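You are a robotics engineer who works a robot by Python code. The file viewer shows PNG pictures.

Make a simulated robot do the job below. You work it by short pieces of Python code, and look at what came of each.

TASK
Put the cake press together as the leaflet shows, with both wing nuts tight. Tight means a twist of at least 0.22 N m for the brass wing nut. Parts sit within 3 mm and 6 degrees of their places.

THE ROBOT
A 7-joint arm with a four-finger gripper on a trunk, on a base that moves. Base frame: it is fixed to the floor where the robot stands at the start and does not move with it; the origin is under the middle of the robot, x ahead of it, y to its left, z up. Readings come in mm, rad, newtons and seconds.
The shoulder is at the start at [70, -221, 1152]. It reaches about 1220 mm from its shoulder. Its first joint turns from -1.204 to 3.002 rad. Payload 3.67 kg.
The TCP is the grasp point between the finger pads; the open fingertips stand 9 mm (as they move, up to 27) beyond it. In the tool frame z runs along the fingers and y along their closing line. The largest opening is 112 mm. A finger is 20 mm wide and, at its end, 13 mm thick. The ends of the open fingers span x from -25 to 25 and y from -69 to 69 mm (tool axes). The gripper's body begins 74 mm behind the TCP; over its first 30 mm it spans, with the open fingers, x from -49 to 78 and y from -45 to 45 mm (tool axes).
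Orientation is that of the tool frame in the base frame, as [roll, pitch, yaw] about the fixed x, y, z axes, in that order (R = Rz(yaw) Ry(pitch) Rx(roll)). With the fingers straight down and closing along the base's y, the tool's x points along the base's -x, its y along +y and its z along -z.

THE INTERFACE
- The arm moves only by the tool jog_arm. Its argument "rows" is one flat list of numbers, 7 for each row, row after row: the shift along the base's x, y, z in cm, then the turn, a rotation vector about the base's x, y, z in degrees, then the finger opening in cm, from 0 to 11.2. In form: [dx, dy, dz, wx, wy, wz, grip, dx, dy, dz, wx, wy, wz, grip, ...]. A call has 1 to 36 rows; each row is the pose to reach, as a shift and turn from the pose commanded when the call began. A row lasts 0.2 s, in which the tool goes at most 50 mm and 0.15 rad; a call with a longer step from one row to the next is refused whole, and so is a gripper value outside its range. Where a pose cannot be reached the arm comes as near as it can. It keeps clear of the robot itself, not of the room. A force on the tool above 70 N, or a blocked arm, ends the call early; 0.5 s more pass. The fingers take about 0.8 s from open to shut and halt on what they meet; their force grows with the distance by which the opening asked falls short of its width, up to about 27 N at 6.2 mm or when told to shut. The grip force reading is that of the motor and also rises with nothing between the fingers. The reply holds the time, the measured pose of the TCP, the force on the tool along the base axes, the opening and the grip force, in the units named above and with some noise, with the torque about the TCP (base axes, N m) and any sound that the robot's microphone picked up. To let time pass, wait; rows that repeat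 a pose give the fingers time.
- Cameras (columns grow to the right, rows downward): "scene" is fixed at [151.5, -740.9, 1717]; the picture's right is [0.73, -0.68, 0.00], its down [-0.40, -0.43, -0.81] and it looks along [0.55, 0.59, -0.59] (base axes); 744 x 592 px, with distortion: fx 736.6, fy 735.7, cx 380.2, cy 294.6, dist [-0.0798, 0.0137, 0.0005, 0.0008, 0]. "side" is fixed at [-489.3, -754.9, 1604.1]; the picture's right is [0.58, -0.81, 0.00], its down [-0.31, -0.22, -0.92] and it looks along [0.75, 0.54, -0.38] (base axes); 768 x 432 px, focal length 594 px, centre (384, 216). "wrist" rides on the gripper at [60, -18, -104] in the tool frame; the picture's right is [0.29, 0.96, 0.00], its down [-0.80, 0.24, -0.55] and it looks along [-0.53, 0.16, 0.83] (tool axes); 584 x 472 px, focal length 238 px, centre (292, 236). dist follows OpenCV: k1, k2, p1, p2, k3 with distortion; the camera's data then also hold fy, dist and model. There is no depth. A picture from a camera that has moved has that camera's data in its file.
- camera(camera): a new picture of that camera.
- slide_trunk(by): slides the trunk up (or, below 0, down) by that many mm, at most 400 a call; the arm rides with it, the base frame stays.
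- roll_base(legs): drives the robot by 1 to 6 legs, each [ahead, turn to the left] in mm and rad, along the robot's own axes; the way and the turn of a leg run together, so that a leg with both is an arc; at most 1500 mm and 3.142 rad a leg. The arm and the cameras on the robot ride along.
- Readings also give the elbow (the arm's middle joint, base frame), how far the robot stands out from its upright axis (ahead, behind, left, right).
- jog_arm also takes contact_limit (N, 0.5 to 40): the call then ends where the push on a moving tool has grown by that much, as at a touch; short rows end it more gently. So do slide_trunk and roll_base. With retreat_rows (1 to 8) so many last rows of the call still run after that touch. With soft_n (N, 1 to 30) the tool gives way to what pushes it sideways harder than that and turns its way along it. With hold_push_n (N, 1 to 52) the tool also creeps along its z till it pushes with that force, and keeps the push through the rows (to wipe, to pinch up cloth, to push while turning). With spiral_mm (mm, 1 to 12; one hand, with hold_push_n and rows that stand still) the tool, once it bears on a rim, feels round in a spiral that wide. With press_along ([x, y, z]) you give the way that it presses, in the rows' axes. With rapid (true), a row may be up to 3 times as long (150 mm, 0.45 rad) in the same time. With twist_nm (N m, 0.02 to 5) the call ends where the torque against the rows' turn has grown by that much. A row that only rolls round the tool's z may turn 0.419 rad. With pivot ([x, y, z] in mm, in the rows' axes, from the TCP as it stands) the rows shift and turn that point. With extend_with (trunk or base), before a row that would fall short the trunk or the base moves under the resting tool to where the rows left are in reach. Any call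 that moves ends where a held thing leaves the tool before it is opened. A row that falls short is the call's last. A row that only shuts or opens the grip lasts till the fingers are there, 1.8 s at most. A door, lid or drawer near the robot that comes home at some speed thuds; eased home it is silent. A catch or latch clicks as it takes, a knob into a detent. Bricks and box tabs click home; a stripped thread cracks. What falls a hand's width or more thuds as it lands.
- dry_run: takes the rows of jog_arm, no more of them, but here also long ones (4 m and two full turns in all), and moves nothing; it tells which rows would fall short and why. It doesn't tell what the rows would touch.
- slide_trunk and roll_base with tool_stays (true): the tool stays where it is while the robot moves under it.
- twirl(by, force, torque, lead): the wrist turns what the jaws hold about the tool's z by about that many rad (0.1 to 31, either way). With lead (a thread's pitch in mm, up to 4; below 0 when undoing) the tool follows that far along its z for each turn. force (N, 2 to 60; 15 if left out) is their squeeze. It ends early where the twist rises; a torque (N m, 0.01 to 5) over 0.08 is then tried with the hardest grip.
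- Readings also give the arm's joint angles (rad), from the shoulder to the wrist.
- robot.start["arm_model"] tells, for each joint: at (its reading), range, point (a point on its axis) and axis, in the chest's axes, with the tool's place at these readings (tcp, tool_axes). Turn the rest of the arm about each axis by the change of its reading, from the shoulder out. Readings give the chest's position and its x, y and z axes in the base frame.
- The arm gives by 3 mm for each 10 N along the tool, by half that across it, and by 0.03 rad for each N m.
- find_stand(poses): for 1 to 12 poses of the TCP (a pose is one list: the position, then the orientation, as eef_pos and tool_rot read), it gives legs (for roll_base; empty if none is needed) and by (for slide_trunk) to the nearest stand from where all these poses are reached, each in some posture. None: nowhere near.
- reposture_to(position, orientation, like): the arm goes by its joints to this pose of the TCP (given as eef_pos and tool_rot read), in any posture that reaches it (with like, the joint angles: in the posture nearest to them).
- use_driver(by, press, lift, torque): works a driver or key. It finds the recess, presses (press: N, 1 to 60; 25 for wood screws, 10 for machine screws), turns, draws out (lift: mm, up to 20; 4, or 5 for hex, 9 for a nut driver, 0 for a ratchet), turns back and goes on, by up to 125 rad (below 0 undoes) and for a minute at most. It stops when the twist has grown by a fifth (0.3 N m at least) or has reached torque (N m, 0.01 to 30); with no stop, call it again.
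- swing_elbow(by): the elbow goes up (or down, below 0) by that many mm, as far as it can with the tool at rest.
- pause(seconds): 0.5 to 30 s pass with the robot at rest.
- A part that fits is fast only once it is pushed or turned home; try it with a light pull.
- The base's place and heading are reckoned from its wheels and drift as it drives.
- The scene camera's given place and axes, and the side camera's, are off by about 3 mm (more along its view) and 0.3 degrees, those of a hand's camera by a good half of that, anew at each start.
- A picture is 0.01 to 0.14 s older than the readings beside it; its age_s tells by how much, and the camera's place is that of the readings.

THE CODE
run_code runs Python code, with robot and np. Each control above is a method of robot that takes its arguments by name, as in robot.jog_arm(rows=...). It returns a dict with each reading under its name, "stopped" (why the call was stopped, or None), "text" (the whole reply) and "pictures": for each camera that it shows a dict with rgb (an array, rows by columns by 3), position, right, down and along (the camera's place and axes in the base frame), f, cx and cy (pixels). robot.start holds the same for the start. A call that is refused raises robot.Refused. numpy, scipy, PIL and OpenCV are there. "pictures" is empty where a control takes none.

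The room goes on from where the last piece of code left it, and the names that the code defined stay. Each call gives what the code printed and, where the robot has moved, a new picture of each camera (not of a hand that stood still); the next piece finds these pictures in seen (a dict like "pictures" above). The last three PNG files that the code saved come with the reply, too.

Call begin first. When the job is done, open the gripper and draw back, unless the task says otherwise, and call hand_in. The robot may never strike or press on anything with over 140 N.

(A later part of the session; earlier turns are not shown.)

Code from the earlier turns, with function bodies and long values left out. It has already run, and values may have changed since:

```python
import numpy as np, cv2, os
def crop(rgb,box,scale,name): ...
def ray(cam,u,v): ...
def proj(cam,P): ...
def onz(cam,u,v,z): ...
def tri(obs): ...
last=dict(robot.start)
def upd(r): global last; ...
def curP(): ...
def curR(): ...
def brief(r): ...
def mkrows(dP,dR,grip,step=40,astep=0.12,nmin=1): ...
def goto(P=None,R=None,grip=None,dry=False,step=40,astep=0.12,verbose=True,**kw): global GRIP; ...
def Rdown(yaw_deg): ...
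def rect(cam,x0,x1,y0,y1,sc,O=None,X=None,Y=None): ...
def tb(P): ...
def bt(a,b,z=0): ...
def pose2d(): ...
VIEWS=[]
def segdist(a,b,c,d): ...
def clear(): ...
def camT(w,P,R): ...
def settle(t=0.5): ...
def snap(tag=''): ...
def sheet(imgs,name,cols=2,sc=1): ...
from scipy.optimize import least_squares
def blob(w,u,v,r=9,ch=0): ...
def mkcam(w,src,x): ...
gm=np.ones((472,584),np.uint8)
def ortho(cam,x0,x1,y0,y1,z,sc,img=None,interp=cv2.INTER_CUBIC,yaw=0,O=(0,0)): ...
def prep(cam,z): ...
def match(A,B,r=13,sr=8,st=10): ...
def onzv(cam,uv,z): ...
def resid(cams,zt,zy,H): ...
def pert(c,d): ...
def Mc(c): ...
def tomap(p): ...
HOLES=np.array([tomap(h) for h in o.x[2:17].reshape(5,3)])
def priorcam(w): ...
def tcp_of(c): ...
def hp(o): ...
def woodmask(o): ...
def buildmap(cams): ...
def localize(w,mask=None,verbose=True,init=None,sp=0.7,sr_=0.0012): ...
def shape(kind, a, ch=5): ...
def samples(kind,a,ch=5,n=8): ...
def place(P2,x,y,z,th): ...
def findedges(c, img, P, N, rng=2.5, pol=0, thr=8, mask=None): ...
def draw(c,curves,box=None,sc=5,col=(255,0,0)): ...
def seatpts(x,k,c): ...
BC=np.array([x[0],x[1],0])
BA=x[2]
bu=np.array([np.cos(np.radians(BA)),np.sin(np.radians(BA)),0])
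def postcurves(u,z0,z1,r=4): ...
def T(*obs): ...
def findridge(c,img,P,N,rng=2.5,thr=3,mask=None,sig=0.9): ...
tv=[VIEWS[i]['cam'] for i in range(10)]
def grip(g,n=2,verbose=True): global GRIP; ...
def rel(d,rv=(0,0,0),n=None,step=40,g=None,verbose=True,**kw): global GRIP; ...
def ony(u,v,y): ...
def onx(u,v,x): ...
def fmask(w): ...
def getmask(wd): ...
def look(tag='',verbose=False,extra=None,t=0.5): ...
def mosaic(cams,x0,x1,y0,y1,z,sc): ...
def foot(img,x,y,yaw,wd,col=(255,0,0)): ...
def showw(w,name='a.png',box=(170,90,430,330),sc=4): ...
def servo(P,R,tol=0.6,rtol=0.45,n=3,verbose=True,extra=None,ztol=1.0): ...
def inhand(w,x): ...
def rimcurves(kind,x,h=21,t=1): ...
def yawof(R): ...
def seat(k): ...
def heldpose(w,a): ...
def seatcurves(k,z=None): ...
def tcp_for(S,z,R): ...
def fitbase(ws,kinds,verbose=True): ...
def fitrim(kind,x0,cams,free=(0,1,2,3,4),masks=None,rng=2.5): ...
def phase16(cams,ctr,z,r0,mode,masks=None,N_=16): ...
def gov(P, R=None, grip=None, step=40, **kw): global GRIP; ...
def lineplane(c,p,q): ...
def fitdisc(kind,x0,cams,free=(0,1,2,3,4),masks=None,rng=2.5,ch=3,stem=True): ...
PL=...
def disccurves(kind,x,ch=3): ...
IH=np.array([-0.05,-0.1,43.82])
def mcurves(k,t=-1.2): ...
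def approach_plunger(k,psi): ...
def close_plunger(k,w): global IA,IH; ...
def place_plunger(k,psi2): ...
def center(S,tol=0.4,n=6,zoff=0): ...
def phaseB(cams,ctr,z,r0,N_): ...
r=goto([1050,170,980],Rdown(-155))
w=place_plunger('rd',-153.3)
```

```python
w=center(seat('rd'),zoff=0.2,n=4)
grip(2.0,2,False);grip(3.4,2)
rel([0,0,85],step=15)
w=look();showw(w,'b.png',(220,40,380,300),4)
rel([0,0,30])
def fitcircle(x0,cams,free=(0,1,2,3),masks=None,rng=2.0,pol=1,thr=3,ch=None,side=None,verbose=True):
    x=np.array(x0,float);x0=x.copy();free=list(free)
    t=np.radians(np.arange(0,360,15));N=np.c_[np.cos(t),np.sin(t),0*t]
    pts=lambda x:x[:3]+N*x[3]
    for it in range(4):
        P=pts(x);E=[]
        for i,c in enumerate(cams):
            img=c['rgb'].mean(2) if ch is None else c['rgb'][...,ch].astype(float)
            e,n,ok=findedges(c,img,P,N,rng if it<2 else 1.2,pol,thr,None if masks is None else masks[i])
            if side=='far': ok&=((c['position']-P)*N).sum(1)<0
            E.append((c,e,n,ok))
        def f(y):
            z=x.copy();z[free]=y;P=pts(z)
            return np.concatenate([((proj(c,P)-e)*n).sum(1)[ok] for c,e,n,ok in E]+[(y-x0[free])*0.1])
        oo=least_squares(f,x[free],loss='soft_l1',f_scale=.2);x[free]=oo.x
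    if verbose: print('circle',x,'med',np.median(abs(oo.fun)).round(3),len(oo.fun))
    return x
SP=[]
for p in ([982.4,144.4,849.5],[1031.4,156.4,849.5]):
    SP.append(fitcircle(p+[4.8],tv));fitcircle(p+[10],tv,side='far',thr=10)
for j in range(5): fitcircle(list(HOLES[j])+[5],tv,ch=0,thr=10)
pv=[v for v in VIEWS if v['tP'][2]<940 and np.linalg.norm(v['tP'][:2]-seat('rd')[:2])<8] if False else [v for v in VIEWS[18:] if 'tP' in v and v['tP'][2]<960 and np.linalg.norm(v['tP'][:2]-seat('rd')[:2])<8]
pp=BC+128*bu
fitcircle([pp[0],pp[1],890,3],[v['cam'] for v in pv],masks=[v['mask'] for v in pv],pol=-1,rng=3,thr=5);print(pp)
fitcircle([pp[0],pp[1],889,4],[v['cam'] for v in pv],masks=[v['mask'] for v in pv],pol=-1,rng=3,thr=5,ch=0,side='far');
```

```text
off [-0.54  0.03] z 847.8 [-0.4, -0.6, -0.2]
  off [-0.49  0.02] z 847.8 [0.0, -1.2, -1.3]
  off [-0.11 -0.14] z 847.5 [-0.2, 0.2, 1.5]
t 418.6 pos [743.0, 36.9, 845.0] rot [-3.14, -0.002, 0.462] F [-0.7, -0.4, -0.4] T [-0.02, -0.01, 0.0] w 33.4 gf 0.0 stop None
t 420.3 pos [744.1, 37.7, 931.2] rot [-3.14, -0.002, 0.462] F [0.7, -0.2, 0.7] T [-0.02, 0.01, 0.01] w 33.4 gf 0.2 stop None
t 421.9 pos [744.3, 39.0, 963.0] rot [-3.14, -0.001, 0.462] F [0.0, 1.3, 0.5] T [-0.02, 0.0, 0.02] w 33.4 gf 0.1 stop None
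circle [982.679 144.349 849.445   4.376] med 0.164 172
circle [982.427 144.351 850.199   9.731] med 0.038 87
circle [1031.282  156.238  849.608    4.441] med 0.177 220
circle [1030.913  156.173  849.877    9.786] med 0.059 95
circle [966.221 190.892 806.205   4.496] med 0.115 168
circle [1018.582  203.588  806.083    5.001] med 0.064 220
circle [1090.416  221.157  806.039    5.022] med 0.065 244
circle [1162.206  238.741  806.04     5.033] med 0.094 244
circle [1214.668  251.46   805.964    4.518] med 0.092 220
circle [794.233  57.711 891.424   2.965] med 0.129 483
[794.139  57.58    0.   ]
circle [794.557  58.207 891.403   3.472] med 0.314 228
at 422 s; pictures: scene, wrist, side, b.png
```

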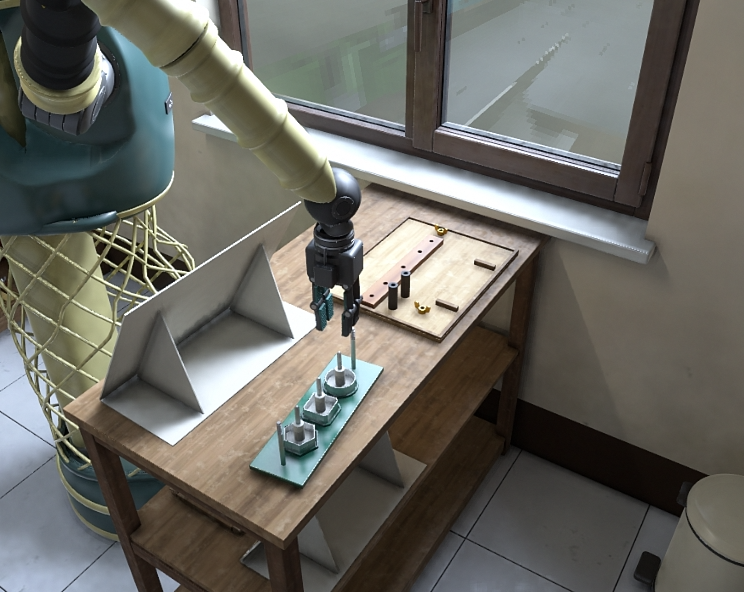

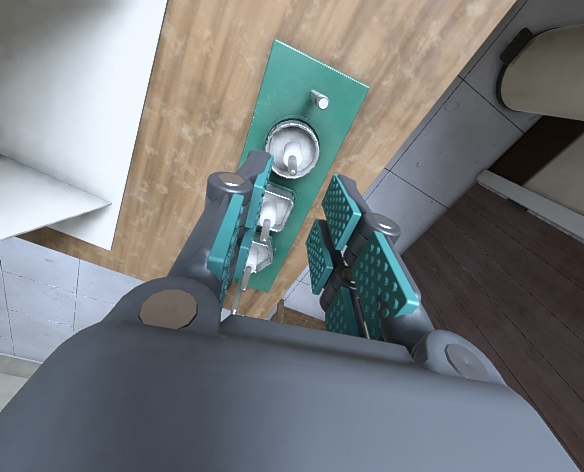

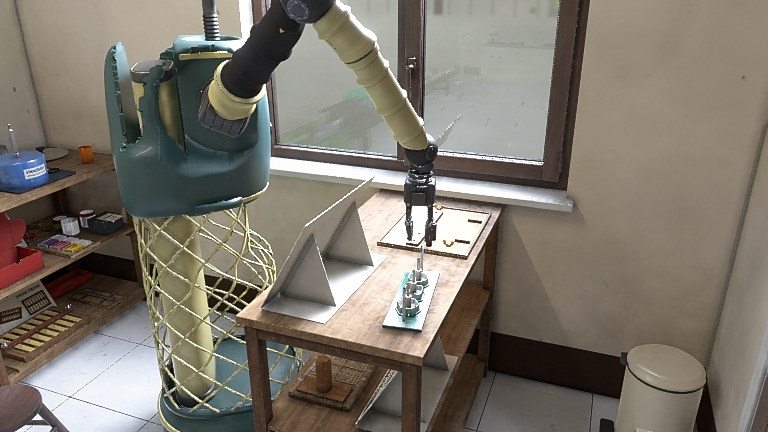

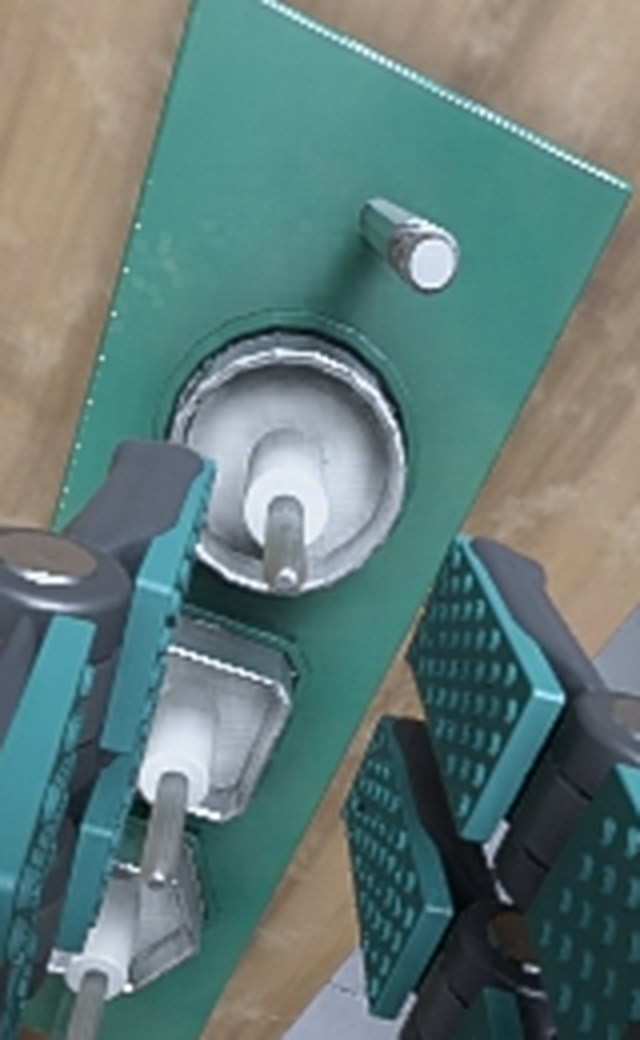

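```python
def pick_spacer(p,psi=-166):
    global IH
    R=Rdown(psi)
    r=goto([p[0],p[1],965],R,grip=3.8);clear()
    gov([p[0],p[1],940],R,step=10)
    gov([p[0],p[1],892],R,step=12)
    w=servo([p[0],p[1],890],R,n=1,tol=1.0);clear()
    x=fitcircle([p[0],p[1],849.6,4.4],[w['cam']],free=(0,1),masks=[w['mask']]);assert np.linalg.norm(x[:2]-p[:2])<1
    gov([p[0],p[1],848],step=6,contact_limit=4);assert last['stopped'] is None
    w=servo([p[0],p[1],848],R,n=4,tol=0.5)
    cur=lambda x:[place(shape('rd',r_),x[0],x[1],x[2],0) for r_ in (4.5,10)]
    ims=[draw(w['cam'],cur(p),box=(225,130,365,290),sc=5)]
    grip(2.4,2,False);grip(1.7,2,False);grip(0.8,3,False)
    w=look();brief(last)
    IH=np.array([0,-0.1,w['tP'][2]-849.6]);h=w['tP']+w['tR'].apply(IH)
    x=fitcircle(np.r_[h,4.4],[w['cam']],free=(0,1),masks=[np.ones_like(gm)]);print('in hand',w['tR'].inv().apply(x[:3]-w['tP']))
    ims.append(draw(w['cam'],cur(h),box=(225,130,365,290),sc=5));sheet(ims,'a.png')
    return w
w=pick_spacer(np.array([982.55,144.35,849.6]))
```

```text
t 423.7 pos [980.6, 145.3, 967.0] rot [3.141, 0.004, 0.249] F [-0.3, -0.3, -0.1] T [-0.01, 0.0, -0.04] w 37.8 gf 0.1 stop None
clear fore 225 upper 391 elbow [ 704.4  185.3 1580.6] joints [2.395, 0.417, 0.194, 2.026, 2.238, 0.574, -0.284]
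t 426.0 pos [982.1, 141.3, 934.3] rot [-3.138, 0.0, 0.242] F [-0.2, 0.0, 0.0] T [0.01, 0.01, 0.0] w 37.8 gf 0.2 stop None
t 427.9 pos [983.2, 145.5, 891.5] rot [3.138, -0.004, 0.242] F [0.0, 0.7, 0.5] T [-0.01, 0.0, -0.02] w 37.8 gf 0.0 stop None
  err [-0.3  -0.63 -2.09] [0.03 0.25 0.1 ] n 108
  err [-0.97  0.39  0.27] [0.04 0.24 0.1 ] n 99
clear fore 187 upper 374 elbow [ 759.8  170.3 1535.3] joints [2.26, 0.365, 0.162, 1.991, 2.183, 0.438, -0.223]
circle [982.677 144.292 849.6     4.4  ] med 0.287 25
t 432.3 pos [981.9, 146.0, 847.8] rot [3.14, -0.004, 0.242] F [-0.4, -0.4, -0.5] T [0.01, -0.01, 0.0] w 37.8 gf 0.1 stop None
  err [ 1.5  -1.16 -0.98] [0.01 0.27 0.09] n 52
  err [-0.27 -0.2   1.1 ] [0.02 0.24 0.11] n 51
  err [-0.76 -0.28 -0.39] [-0.    0.27  0.1 ] n 54
  err [0.1  0.86 0.  ] [0.02 0.26 0.11] n 47
  err [0.86 0.52 0.34] [0.   0.23 0.12] n 51
t 440.0 pos [982.9, 144.0, 848.2] rot [3.138, 0.001, 0.242] F [-0.6, -0.6, 0.5] T [-0.02, -0.03, -0.01] w 15.9 gf 21.3 stop None
circle [982.187 144.187 849.6     4.4  ] med 0.326 24
in hand [ 0.11  -0.011 -1.553]
at 440 s; pictures: scene, wrist, side, a.png
```

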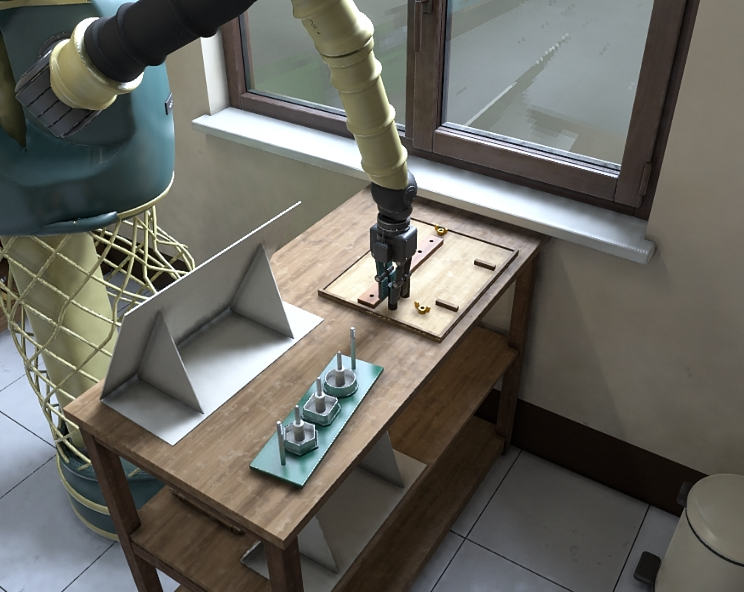

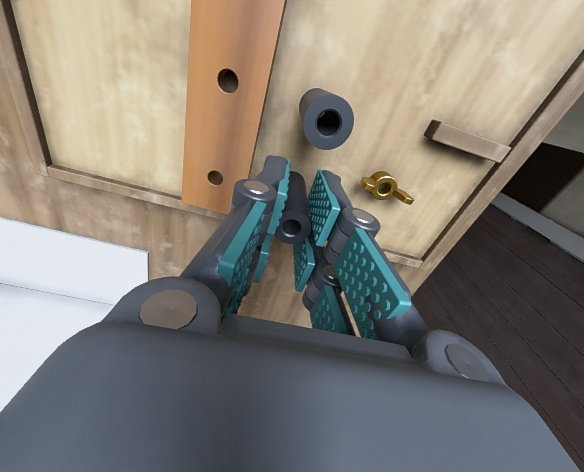

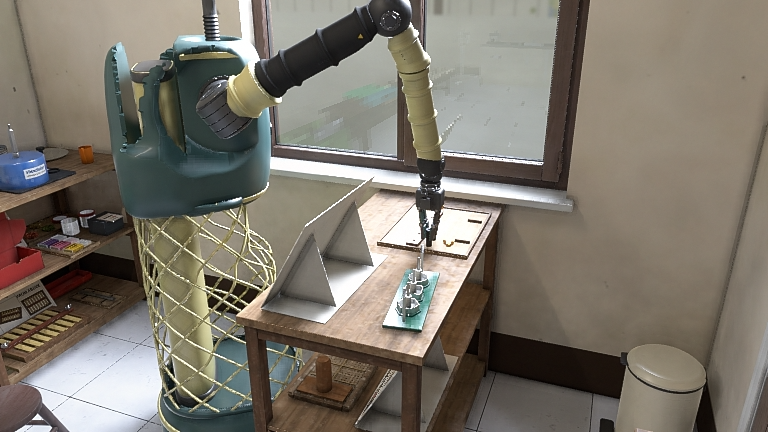

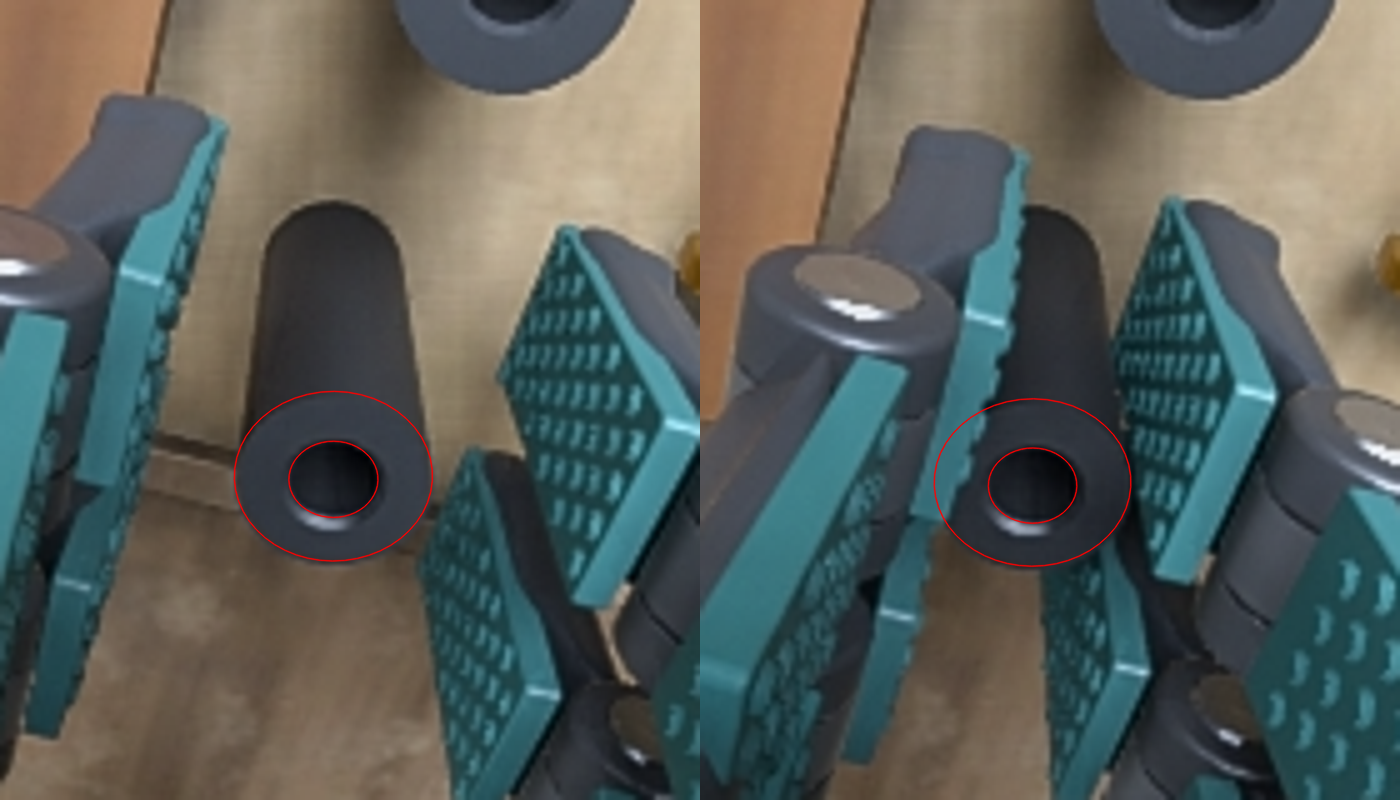

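```python
def over_post(u,psi=-160):
    global IH
    S=BC+u*bu;R=Rdown(psi)
    r=rel([0,0,18],n=4,contact_limit=5);assert r['stopped'] is None
    r=rel([0,0,120])
    r=goto([S[0],S[1],990],R);clear()
    gov([S[0],S[1],975],R,step=10)
    w=look()
    x=fitcircle([S[0],S[1],891.4,3],[w['cam']],free=(0,1),masks=[w['mask']],pol=0);print(x[:2]-S[:2])
    ims=[draw(w['cam'],[place(shape('rd',r_),S[0],S[1],z_,0) for r_,z_ in ((3,891.4),(4,795))],box=(235,100,355,260),sc=6)]
    gov(tcp_for(S,950,R),R,step=5)
    w=servo(tcp_for(S,949.5,R),R,n=4,tol=0.5);clear()
    ims.append(draw(w['cam'],[place(shape('rd',r_),S[0],S[1],z_,0) for r_,z_ in ((3,891.4),(4,795))],box=(235,100,355,260),sc=6));sheet(ims,'a.png')
    return S,R,w
IH=np.array([0.05,-0.05,55.75])
S,R,w=over_post(-128)
```

```text
t 441.3 pos [982.5, 143.4, 864.5] rot [3.138, 0.001, 0.242] F [-0.1, -0.1, -1.3] T [-0.02, -0.02, 0.02] w 15.9 gf 21.4 stop None
t 442.3 pos [986.0, 145.5, 982.0] rot [3.136, 0.002, 0.242] F [0.2, 0.3, -0.5] T [-0.01, 0.0, 0.0] w 15.9 gf 21.2 stop None
t 445.9 pos [549.3, -32.9, 990.7] rot [3.141, -0.004, 0.347] F [0.8, -0.2, -1.2] T [0.04, 0.03, -0.02] w 15.9 gf 21.0 stop None
clear fore 275 upper 410 elbow [ 398.3  218.  1598.3] joints [2.939, 0.77, -0.7, 2.0, 2.367, 0.588, -1.304]
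t 447.8 pos [558.3, -38.0, 973.4] rot [3.141, 0.003, 0.347] F [-0.8, 0.9, -0.4] T [0.02, -0.01, 0.0] w 15.9 gf 21.4 stop None
circle [555.713 -35.636 891.4     3.   ] med 0.0 2
[0. 0.]
t 450.5 pos [556.4, -35.1, 949.9] rot [3.139, 0.003, 0.356] F [0.2, 0.6, -0.1] T [0.01, 0.0, 0.02] w 15.9 gf 21.3 stop None
  err [-0.44  0.81 -1.87] [ 0.13 -0.1  -0.4 ] n 129
  err [-0.83 -0.67 -0.2 ] [ 0.12 -0.11 -0.41] n 128
  err [ 0.6  -0.09  0.36] [ 0.13 -0.09 -0.39] n 130
  err [ 0.   -0.11 -0.19] [ 0.12 -0.07 -0.4 ] n 128
clear fore 254 upper 402 elbow [ 416.6  189.5 1573.2] joints [2.843, 0.808, -0.658, 1.986, 2.313, 0.524, -1.253]
at 454 s; pictures: scene, wrist, side, a.png
```

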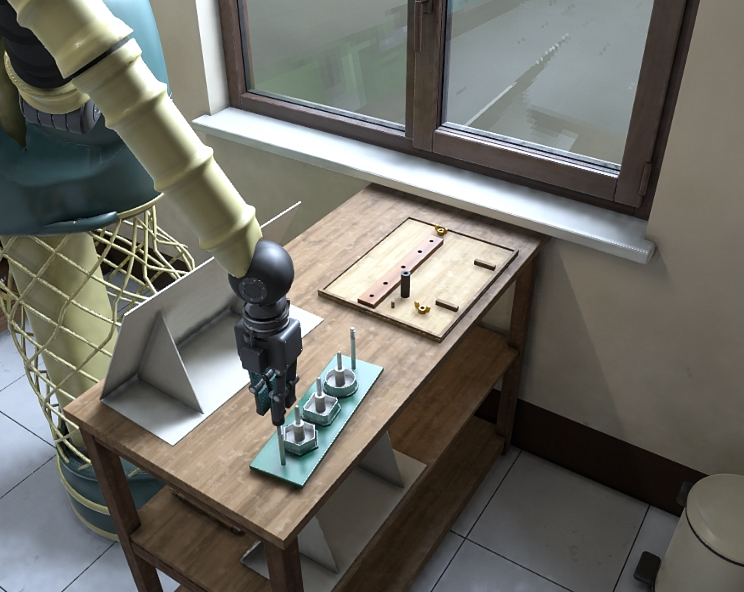

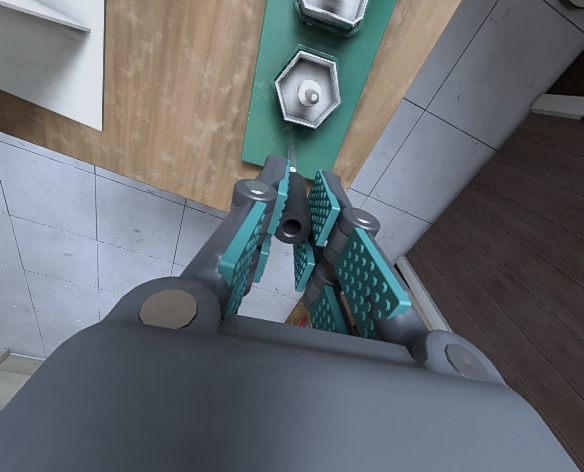

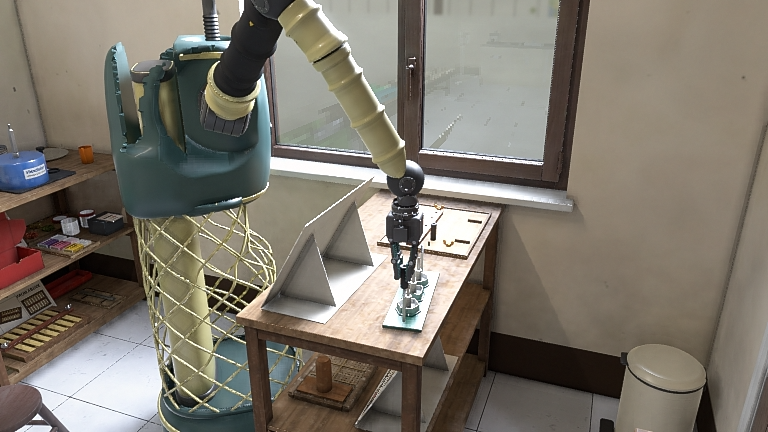

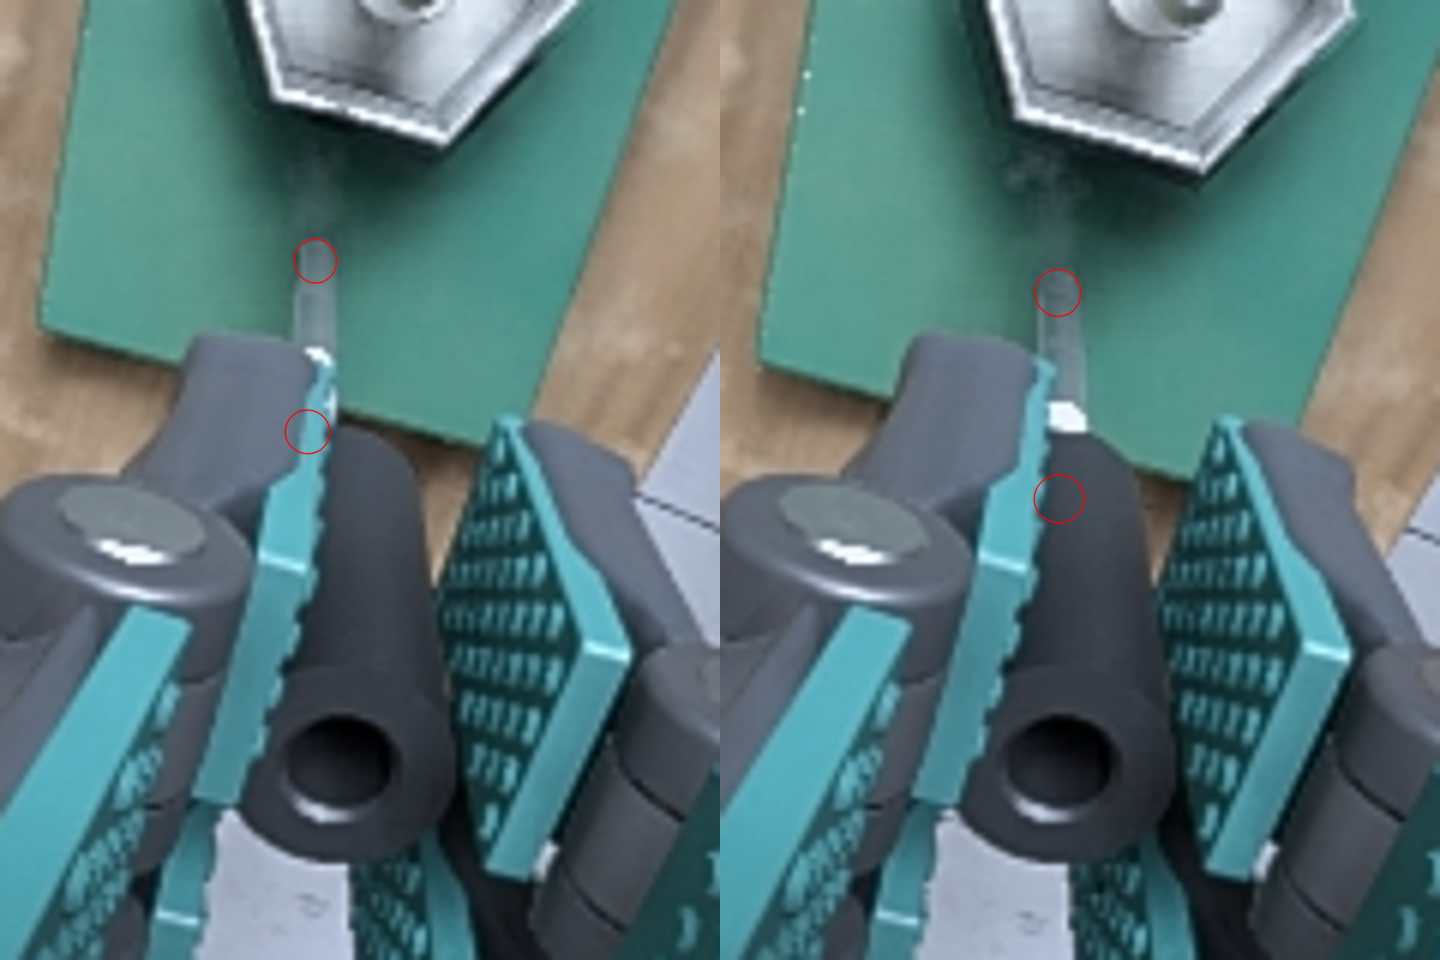

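```python
def slide_on(S,R,zend=848):
    r=rel([0,0,-10],n=10,contact_limit=3)
    for i in range(12):
        w=look();e=(w['tP']+w['tR'].apply(IH))[:2]-S[:2];print('  off',e.round(2),'z',w['tP'][2].round(1),last['ft_force'],last['torque'],(r['stopped'] or '')[:18])
        z=w['tP'][2]
        if z<853 and r['stopped']: break
        if z>945 or z<zend+0.5: break
        dz=max(zend-z,-22)
        r=rel([-e[0]*.5,-e[1]*.5,dz],n=int(abs(dz)/2)+2,contact_limit=4,verbose=False)
    return w
w=slide_on(S,R)
showw(w,'a.png',(220,100,380,300),4)
```

```text
t 456.2 pos [557.7, -36.2, 939.0] rot [3.14, 0.003, 0.356] F [0.4, 1.5, -1.1] T [0.11, 0.0, 0.0] w 15.9 gf 21.2 stop None
  off [ 0.43 -0.58] z 940.1 [0.0, 1.7, -0.1] [0.1, 0.0, 0.01] 
  off [ 0.54 -0.36] z 917.1 [-0.4, -0.2, -0.6] [0.02, 0.0, 0.03] 
  off [-0.28 -0.17] z 896.5 [1.3, 1.6, 0.8] [0.02, -0.1, -0.03] 
  off [-0.07  0.16] z 873.2 [0.1, 0.3, -0.2] [0.0, -0.02, -0.01] 
  off [0.81 0.4 ] z 859.7 [-3.9, -1.8, 0.2] [-0.07, 0.03, -0.01] stopped in row 10:
  off [0.79 0.04] z 851.3 [-1.4, -0.2, 1.9] [-0.07, -0.02, -0.05] stopped in row 7:
at 473 s; pictures: scene, wrist, side, a.png
```

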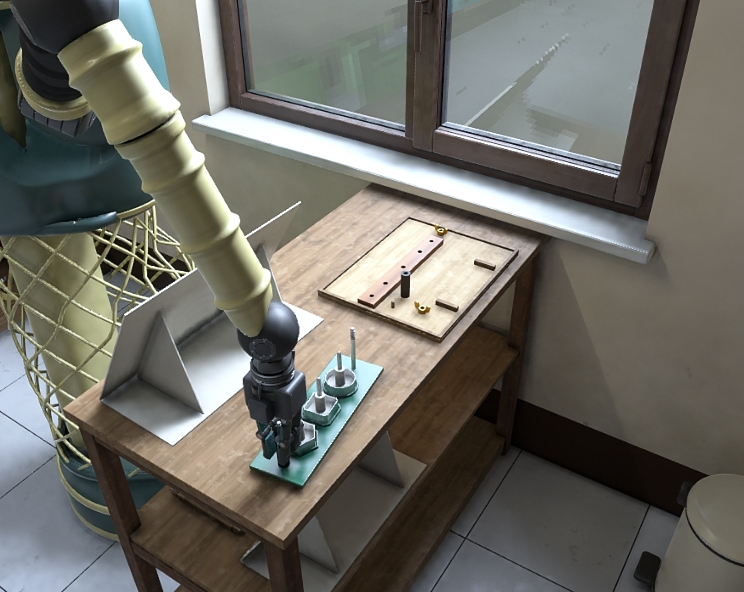

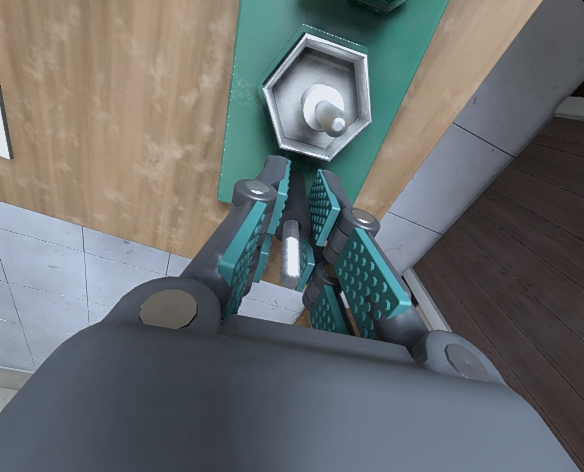

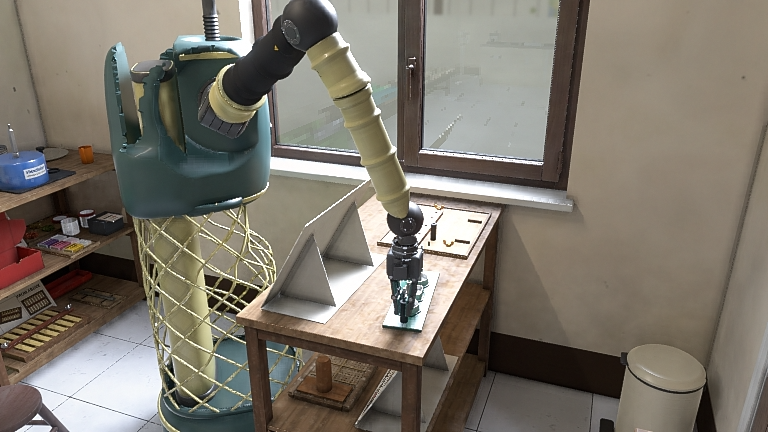

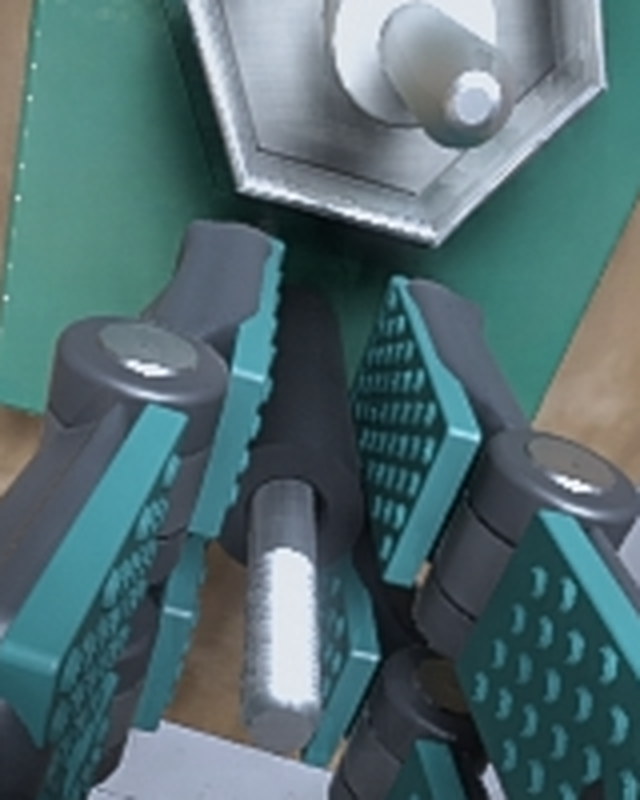

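```python
grip(2.4,2,False);grip(3.8,2)
rel([0,0,100],step=15)
w=look();showw(w,'b.png',(220,40,380,300),4)
rel([0,0,25])
w=pick_spacer(np.array([1031.1,156.2,849.6]))
```

```text
t 474.5 pos [556.6, -34.9, 849.8] rot [-3.14, -0.002, 0.357] F [0.2, 0.3, 0.0] T [-0.03, 0.01, -0.01] w 38.0 gf 0.1 stop None
t 476.4 pos [556.3, -35.7, 950.4] rot [-3.14, 0.0, 0.357] F [-0.2, 0.2, -0.8] T [-0.01, 0.02, 0.0] w 38.0 gf 0.1 stop None
t 478.0 pos [555.5, -37.3, 976.7] rot [-3.14, 0.0, 0.357] F [-0.2, 0.7, 0.2] T [-0.04, 0.03, 0.0] w 38.0 gf 0.0 stop None
t 481.1 pos [1034.1, 158.2, 966.2] rot [-3.14, -0.002, 0.243] F [-0.4, -0.5, 0.4] T [-0.01, -0.01, -0.02] w 38.0 gf 0.1 stop None
clear fore 254 upper 397 elbow [ 770.9  222.2 1591.9] joints [2.365, 0.267, 0.185, 1.957, 2.466, 0.525, -0.4]
t 483.4 pos [1029.4, 152.8, 936.5] rot [-3.14, 0.0, 0.243] F [0.4, -1.2, -0.3] T [0.01, 0.03, 0.01] w 38.0 gf 0.1 stop None
t 485.1 pos [1032.0, 156.8, 891.4] rot [-3.14, 0.0, 0.243] F [0.6, 0.7, -0.3] T [-0.01, 0.01, -0.03] w 38.0 gf 0.0 stop None
  err [-0.   -1.37 -1.84] [-0.11  0.01  0.08] n 126
  err [0.5  0.22 0.3 ] [-0.11 -0.01  0.08] n 134
clear fore 216 upper 380 elbow [ 816.9  206.8 1538.7] joints [2.238, 0.232, 0.155, 1.925, 2.429, 0.414, -0.37]
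circle [1031.194  156.319  849.6      4.4  ] med 0.23 25
t 490.1 pos [1031.9, 157.2, 846.5] rot [3.141, 0.0, 0.243] F [-0.6, 0.1, 0.0] T [0.01, -0.01, 0.01] w 38.0 gf 0.1 stop None
  err [-0.26 -0.87 -0.49] [-0.11  0.03  0.07] n 52
  err [-1.    0.34  0.06] [-0.1  -0.02  0.08] n 61
  err [-0.14  0.2   0.57] [-0.11 -0.03  0.09] n 52
t 495.8 pos [1031.8, 155.3, 846.4] rot [-3.14, 0.0, 0.243] F [0.0, 0.0, 0.7] T [-0.04, -0.03, -0.01] w 16.1 gf 19.0 stop None
circle [1031.026  156.332  849.6      4.4  ] med 0.28 25
in hand [ 0.082 -0.121 -1.844]
at 496 s; pictures: scene, wrist, side, b.png, a.png
```

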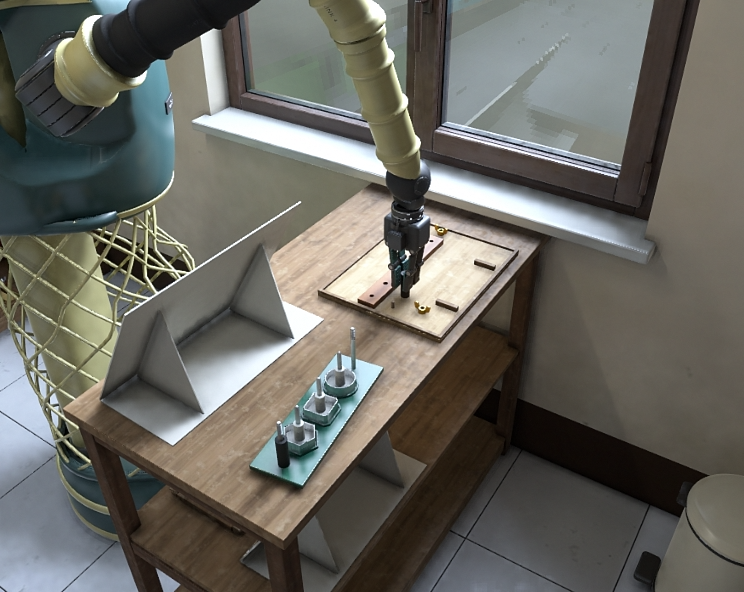

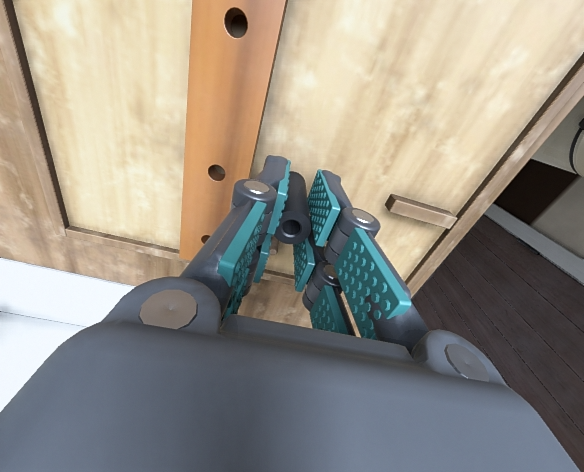

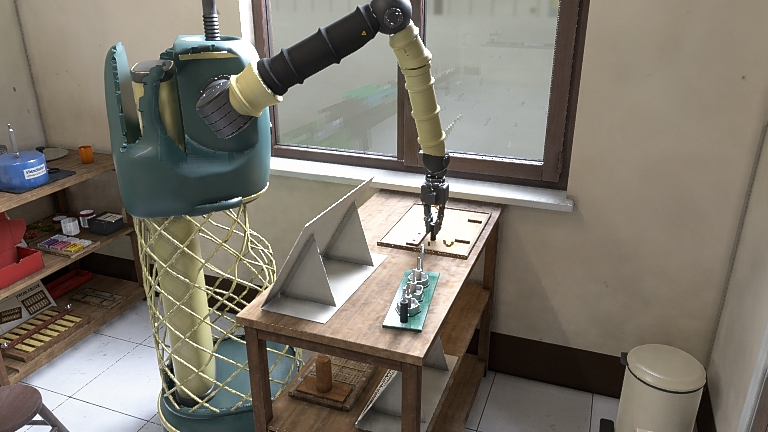

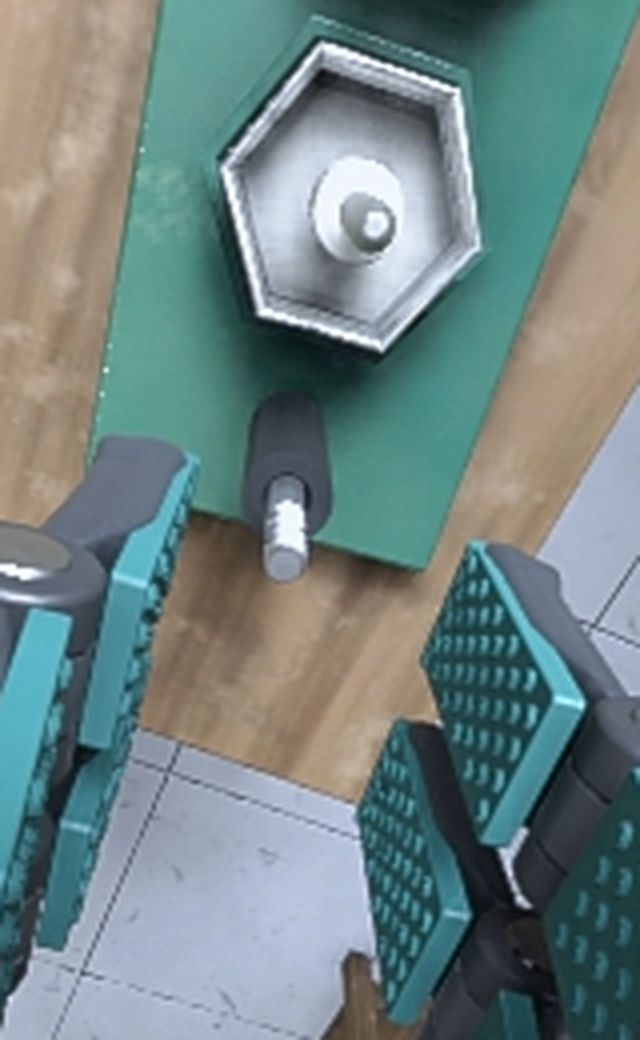

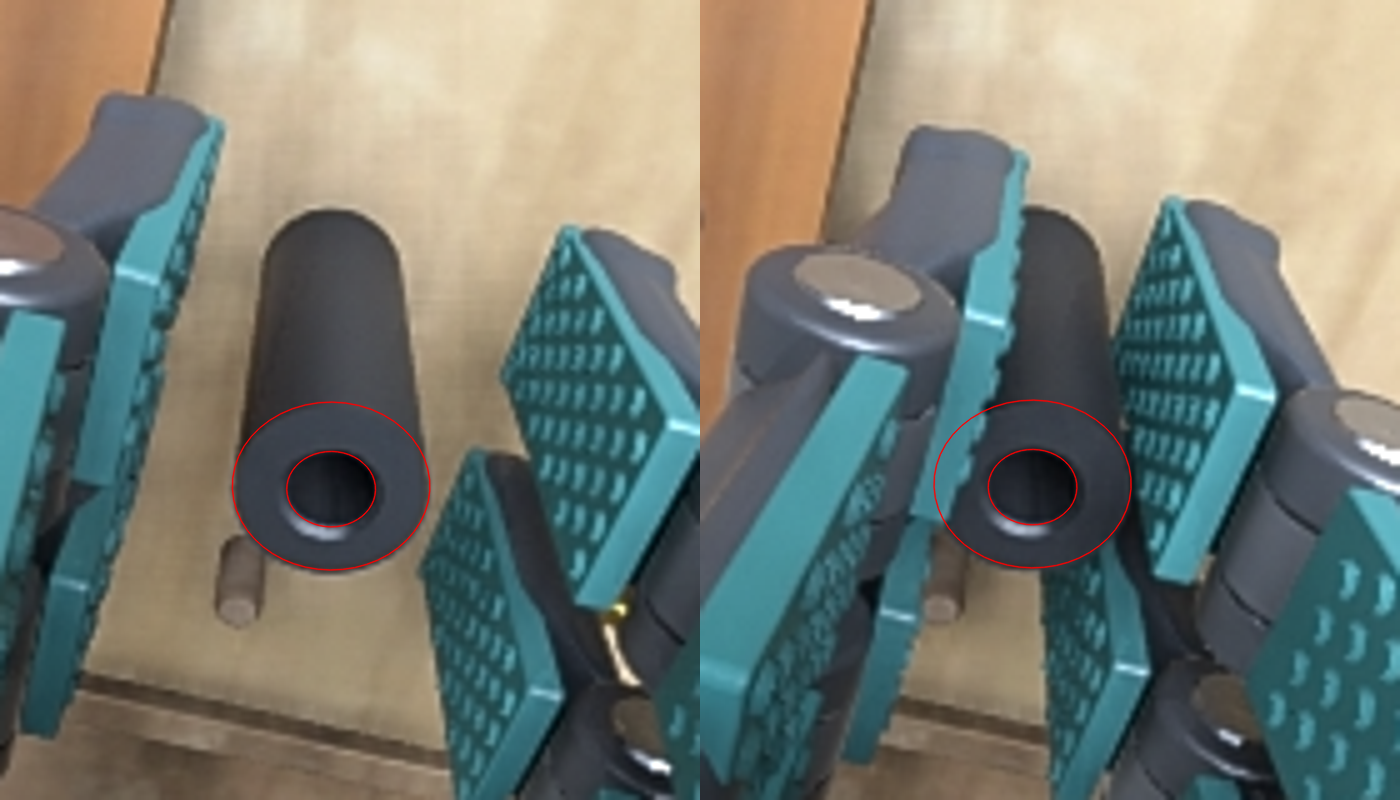

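```python
def platepts(x):
    P=[];N=[]
    for t in np.linspace(-.95,.95,30):
        for s_ in (1,-1): P.append((t*x[4],s_*x[5]));N.append((0,s_))
    for t in np.linspace(-.85,.85,12):
        for s_ in (1,-1): P.append((s_*x[4],t*x[5]));N.append((s_,0))
    return place(np.array(P),x[0],x[1],x[3],x[2]),place(np.array(N,float),0,0,0,x[2])
PLATE=np.array([BC[0],BC[1],BA,795.4,155,50])
def fitplate(ws,free=(0,1,2),x0=None):
    x=PLATE.copy() if x0 is None else np.array(x0);x0=x.copy();free=list(free)
    for it in range(3):
        P,N=platepts(x);E=[]
        for w in ws:
            c=w['cam'];im=c['rgb'].astype(float)
            e,n,ok=findedges(c,im[...,0]-im[...,1],P,N,3,1,8,w.get('mask',gm));ok&=(((c['position']-P)*N).sum(1)<0)&((P-c['position'])@c['along']>20)
            E.append((c,e,n,ok))
        def f(y):
            z=x.copy();z[free]=y;P=platepts(z)[0]
            return np.concatenate([((proj(c,P)-e)*n).sum(1)[ok] for c,e,n,ok in E]+[(y-x0[free])*0.05])
        oo=least_squares(f,x[free],loss='soft_l1',f_scale=.2);x[free]=oo.x
    print('plate',x,'med',np.median(abs(oo.fun)).round(2),len(oo.fun));return x
PLATE=fitplate(VIEWS[10:18],free=(0,1,2,3,4,5))
fitplate([v for v in VIEWS[-16:] if v['P'][0]<600][-2:])
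IH=np.array([0.05,-0.1,55.46])
S,R,w=over_post(128)
fitplate([w]);
```

```text
plate [675.02   10.992  21.377 794.297 154.743  49.528] med 0.06 390
plate [675.143  11.071  21.322 794.297 154.743  49.528] med 0.06 53
t 497.1 pos [1031.6, 155.7, 865.1] rot [-3.14, 0.0, 0.243] F [0.3, 0.3, -0.7] T [-0.02, -0.01, -0.01] w 16.1 gf 18.7 stop None
t 498.8 pos [1029.5, 154.0, 983.1] rot [-3.14, 0.0, 0.243] F [0.8, 0.6, -0.6] T [-0.01, 0.02, 0.02] w 16.1 gf 18.7 stop None
t 501.3 pos [795.8, 61.2, 990.6] rot [3.136, -0.001, 0.351] F [0.0, 0.6, 0.5] T [0.01, -0.01, 0.04] w 16.1 gf 18.3 stop None
clear fore 246 upper 404 elbow [ 558.3  190.  1612.5] joints [2.646, 0.597, -0.183, 2.121, 2.253, 0.541, -0.73]
t 502.7 pos [791.8, 56.0, 976.4] rot [3.136, -0.001, 0.351] F [0.1, 0.1, 0.3] T [-0.02, -0.01, -0.02] w 16.1 gf 18.7 stop None
circle [794.139  57.58  891.4     3.   ] med 0.0 2
[0. 0.]
t 505.9 pos [795.7, 59.7, 950.7] rot [-3.136, 0.004, 0.351] F [0.3, -0.4, 0.2] T [0.01, -0.01, 0.01] w 16.1 gf 17.9 stop None
  err [-0.95 -1.48 -1.43] [-0.25 -0.21 -0.09] n 299
  err [0.16 0.12 0.39] [-0.25 -0.2  -0.1 ] n 298
clear fore 223 upper 393 elbow [ 585.8  167.  1587.5] joints [2.55, 0.593, -0.178, 2.096, 2.234, 0.475, -0.717]
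plate [674.986  11.08   21.337 794.297 154.743  49.528] med 0.03 21
at 507 s; pictures: scene, wrist, side, a.png
```

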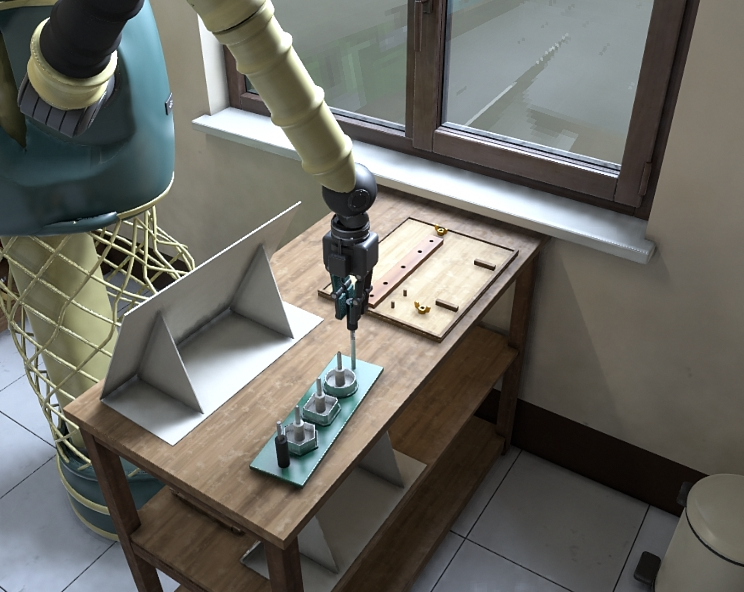

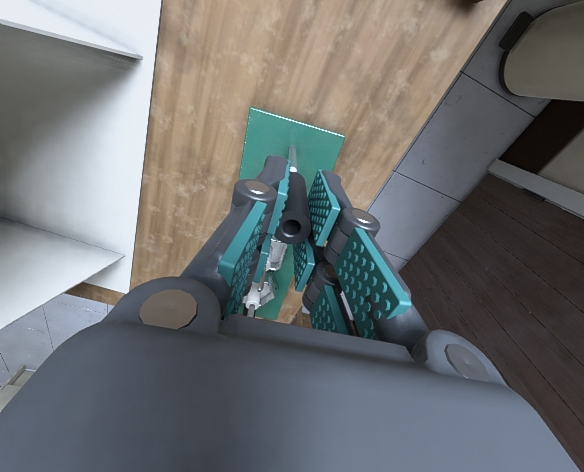

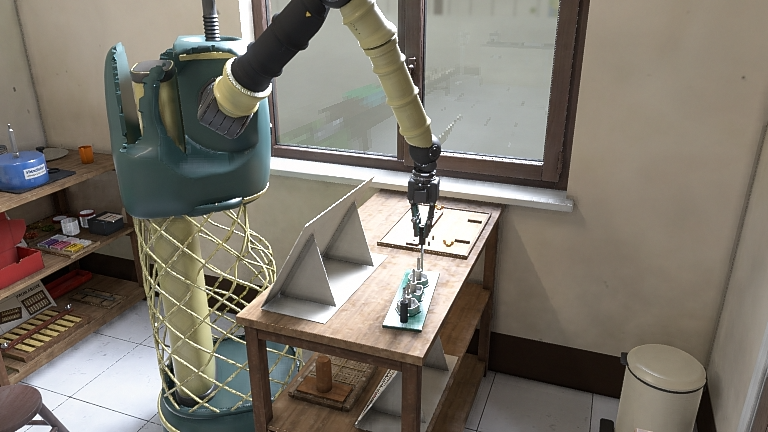

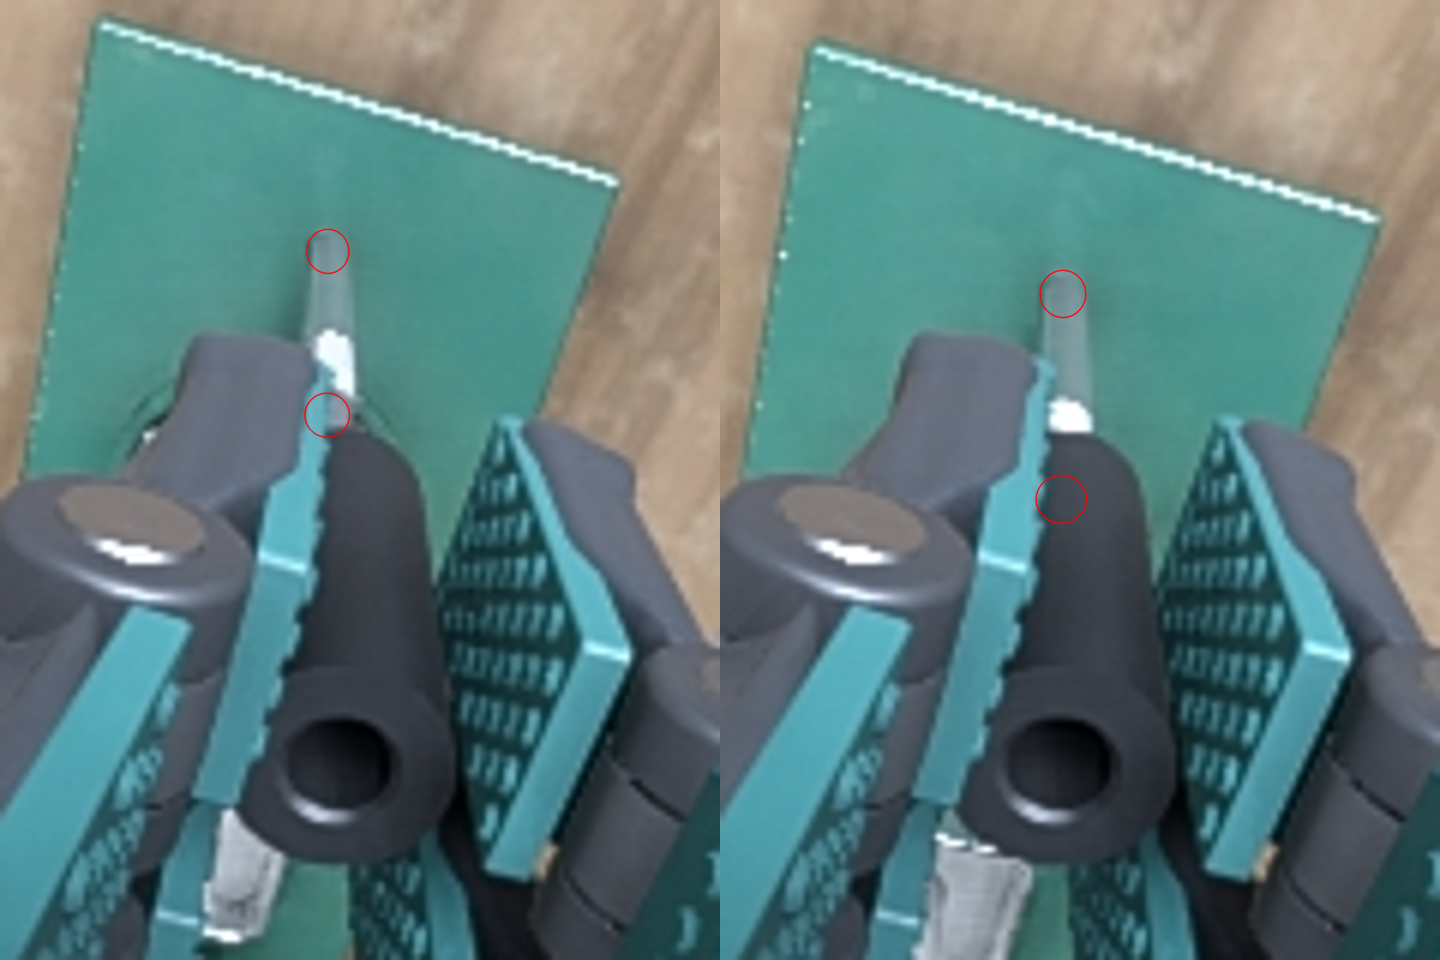

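```python
w=slide_on(S,R)
showw(w,'a.png',(220,100,380,300),4)
brief(last)
if w['tP'][2]<852.5:
    grip(2.4,2,False);grip(3.8,2)
    rel([0,0,100],step=15)
    rel([0,0,20],g=11.2)
```

```text
t 509.7 pos [794.9, 56.8, 939.4] rot [-3.134, 0.002, 0.351] F [0.6, 1.9, 0.9] T [0.1, -0.02, 0.0] w 16.1 gf 18.3 stop None
  off [ 0.08 -0.5 ] z 939.6 [0.3, 2.1, -0.3] [0.1, -0.05, -0.02] 
  off [-0.08 -0.15] z 917.7 [1.0, 2.2, 0.1] [0.15, -0.04, 0.01] 
  off [-0.12 -0.13] z 895.7 [1.0, 2.6, 0.0] [0.09, -0.01, 0.0] 
  off [ 0.17 -0.23] z 873.4 [-0.3, 0.9, -0.1] [-0.01, 0.04, -0.04] 
  off [-0.35  0.23] z 851.4 [0.8, -0.1, 0.3] [0.01, -0.03, -0.02] 
  off [-0.31  0.05] z 850.9 [0.3, 0.8, 1.9] [0.02, -0.04, 0.01] stopped in row 3: 
t 525.7 pos [794.5, 57.7, 849.4] rot [-3.135, 0.002, 0.351] F [0.3, 0.8, 1.9] T [0.02, -0.04, 0.01] w 16.1 gf 18.2 stop None
t 527.5 pos [794.2, 57.7, 849.6] rot [-3.137, -0.001, 0.342] F [-0.3, -0.6, 0.7] T [0.03, 0.0, 0.0] w 37.9 gf 0.0 stop None
t 529.4 pos [795.3, 56.5, 950.3] rot [-3.137, 0.001, 0.342] F [-0.8, -0.5, 0.0] T [-0.02, 0.0, -0.04] w 37.9 gf 0.0 stop None
t 530.5 pos [794.8, 58.5, 970.6] rot [-3.14, 0.009, 0.341] F [1.3, -0.8, 0.7] T [0.0, -0.04, 0.04] w 111.7 gf 0.1 stop None
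at 530 s; pictures: scene, wrist, side, a.png
```

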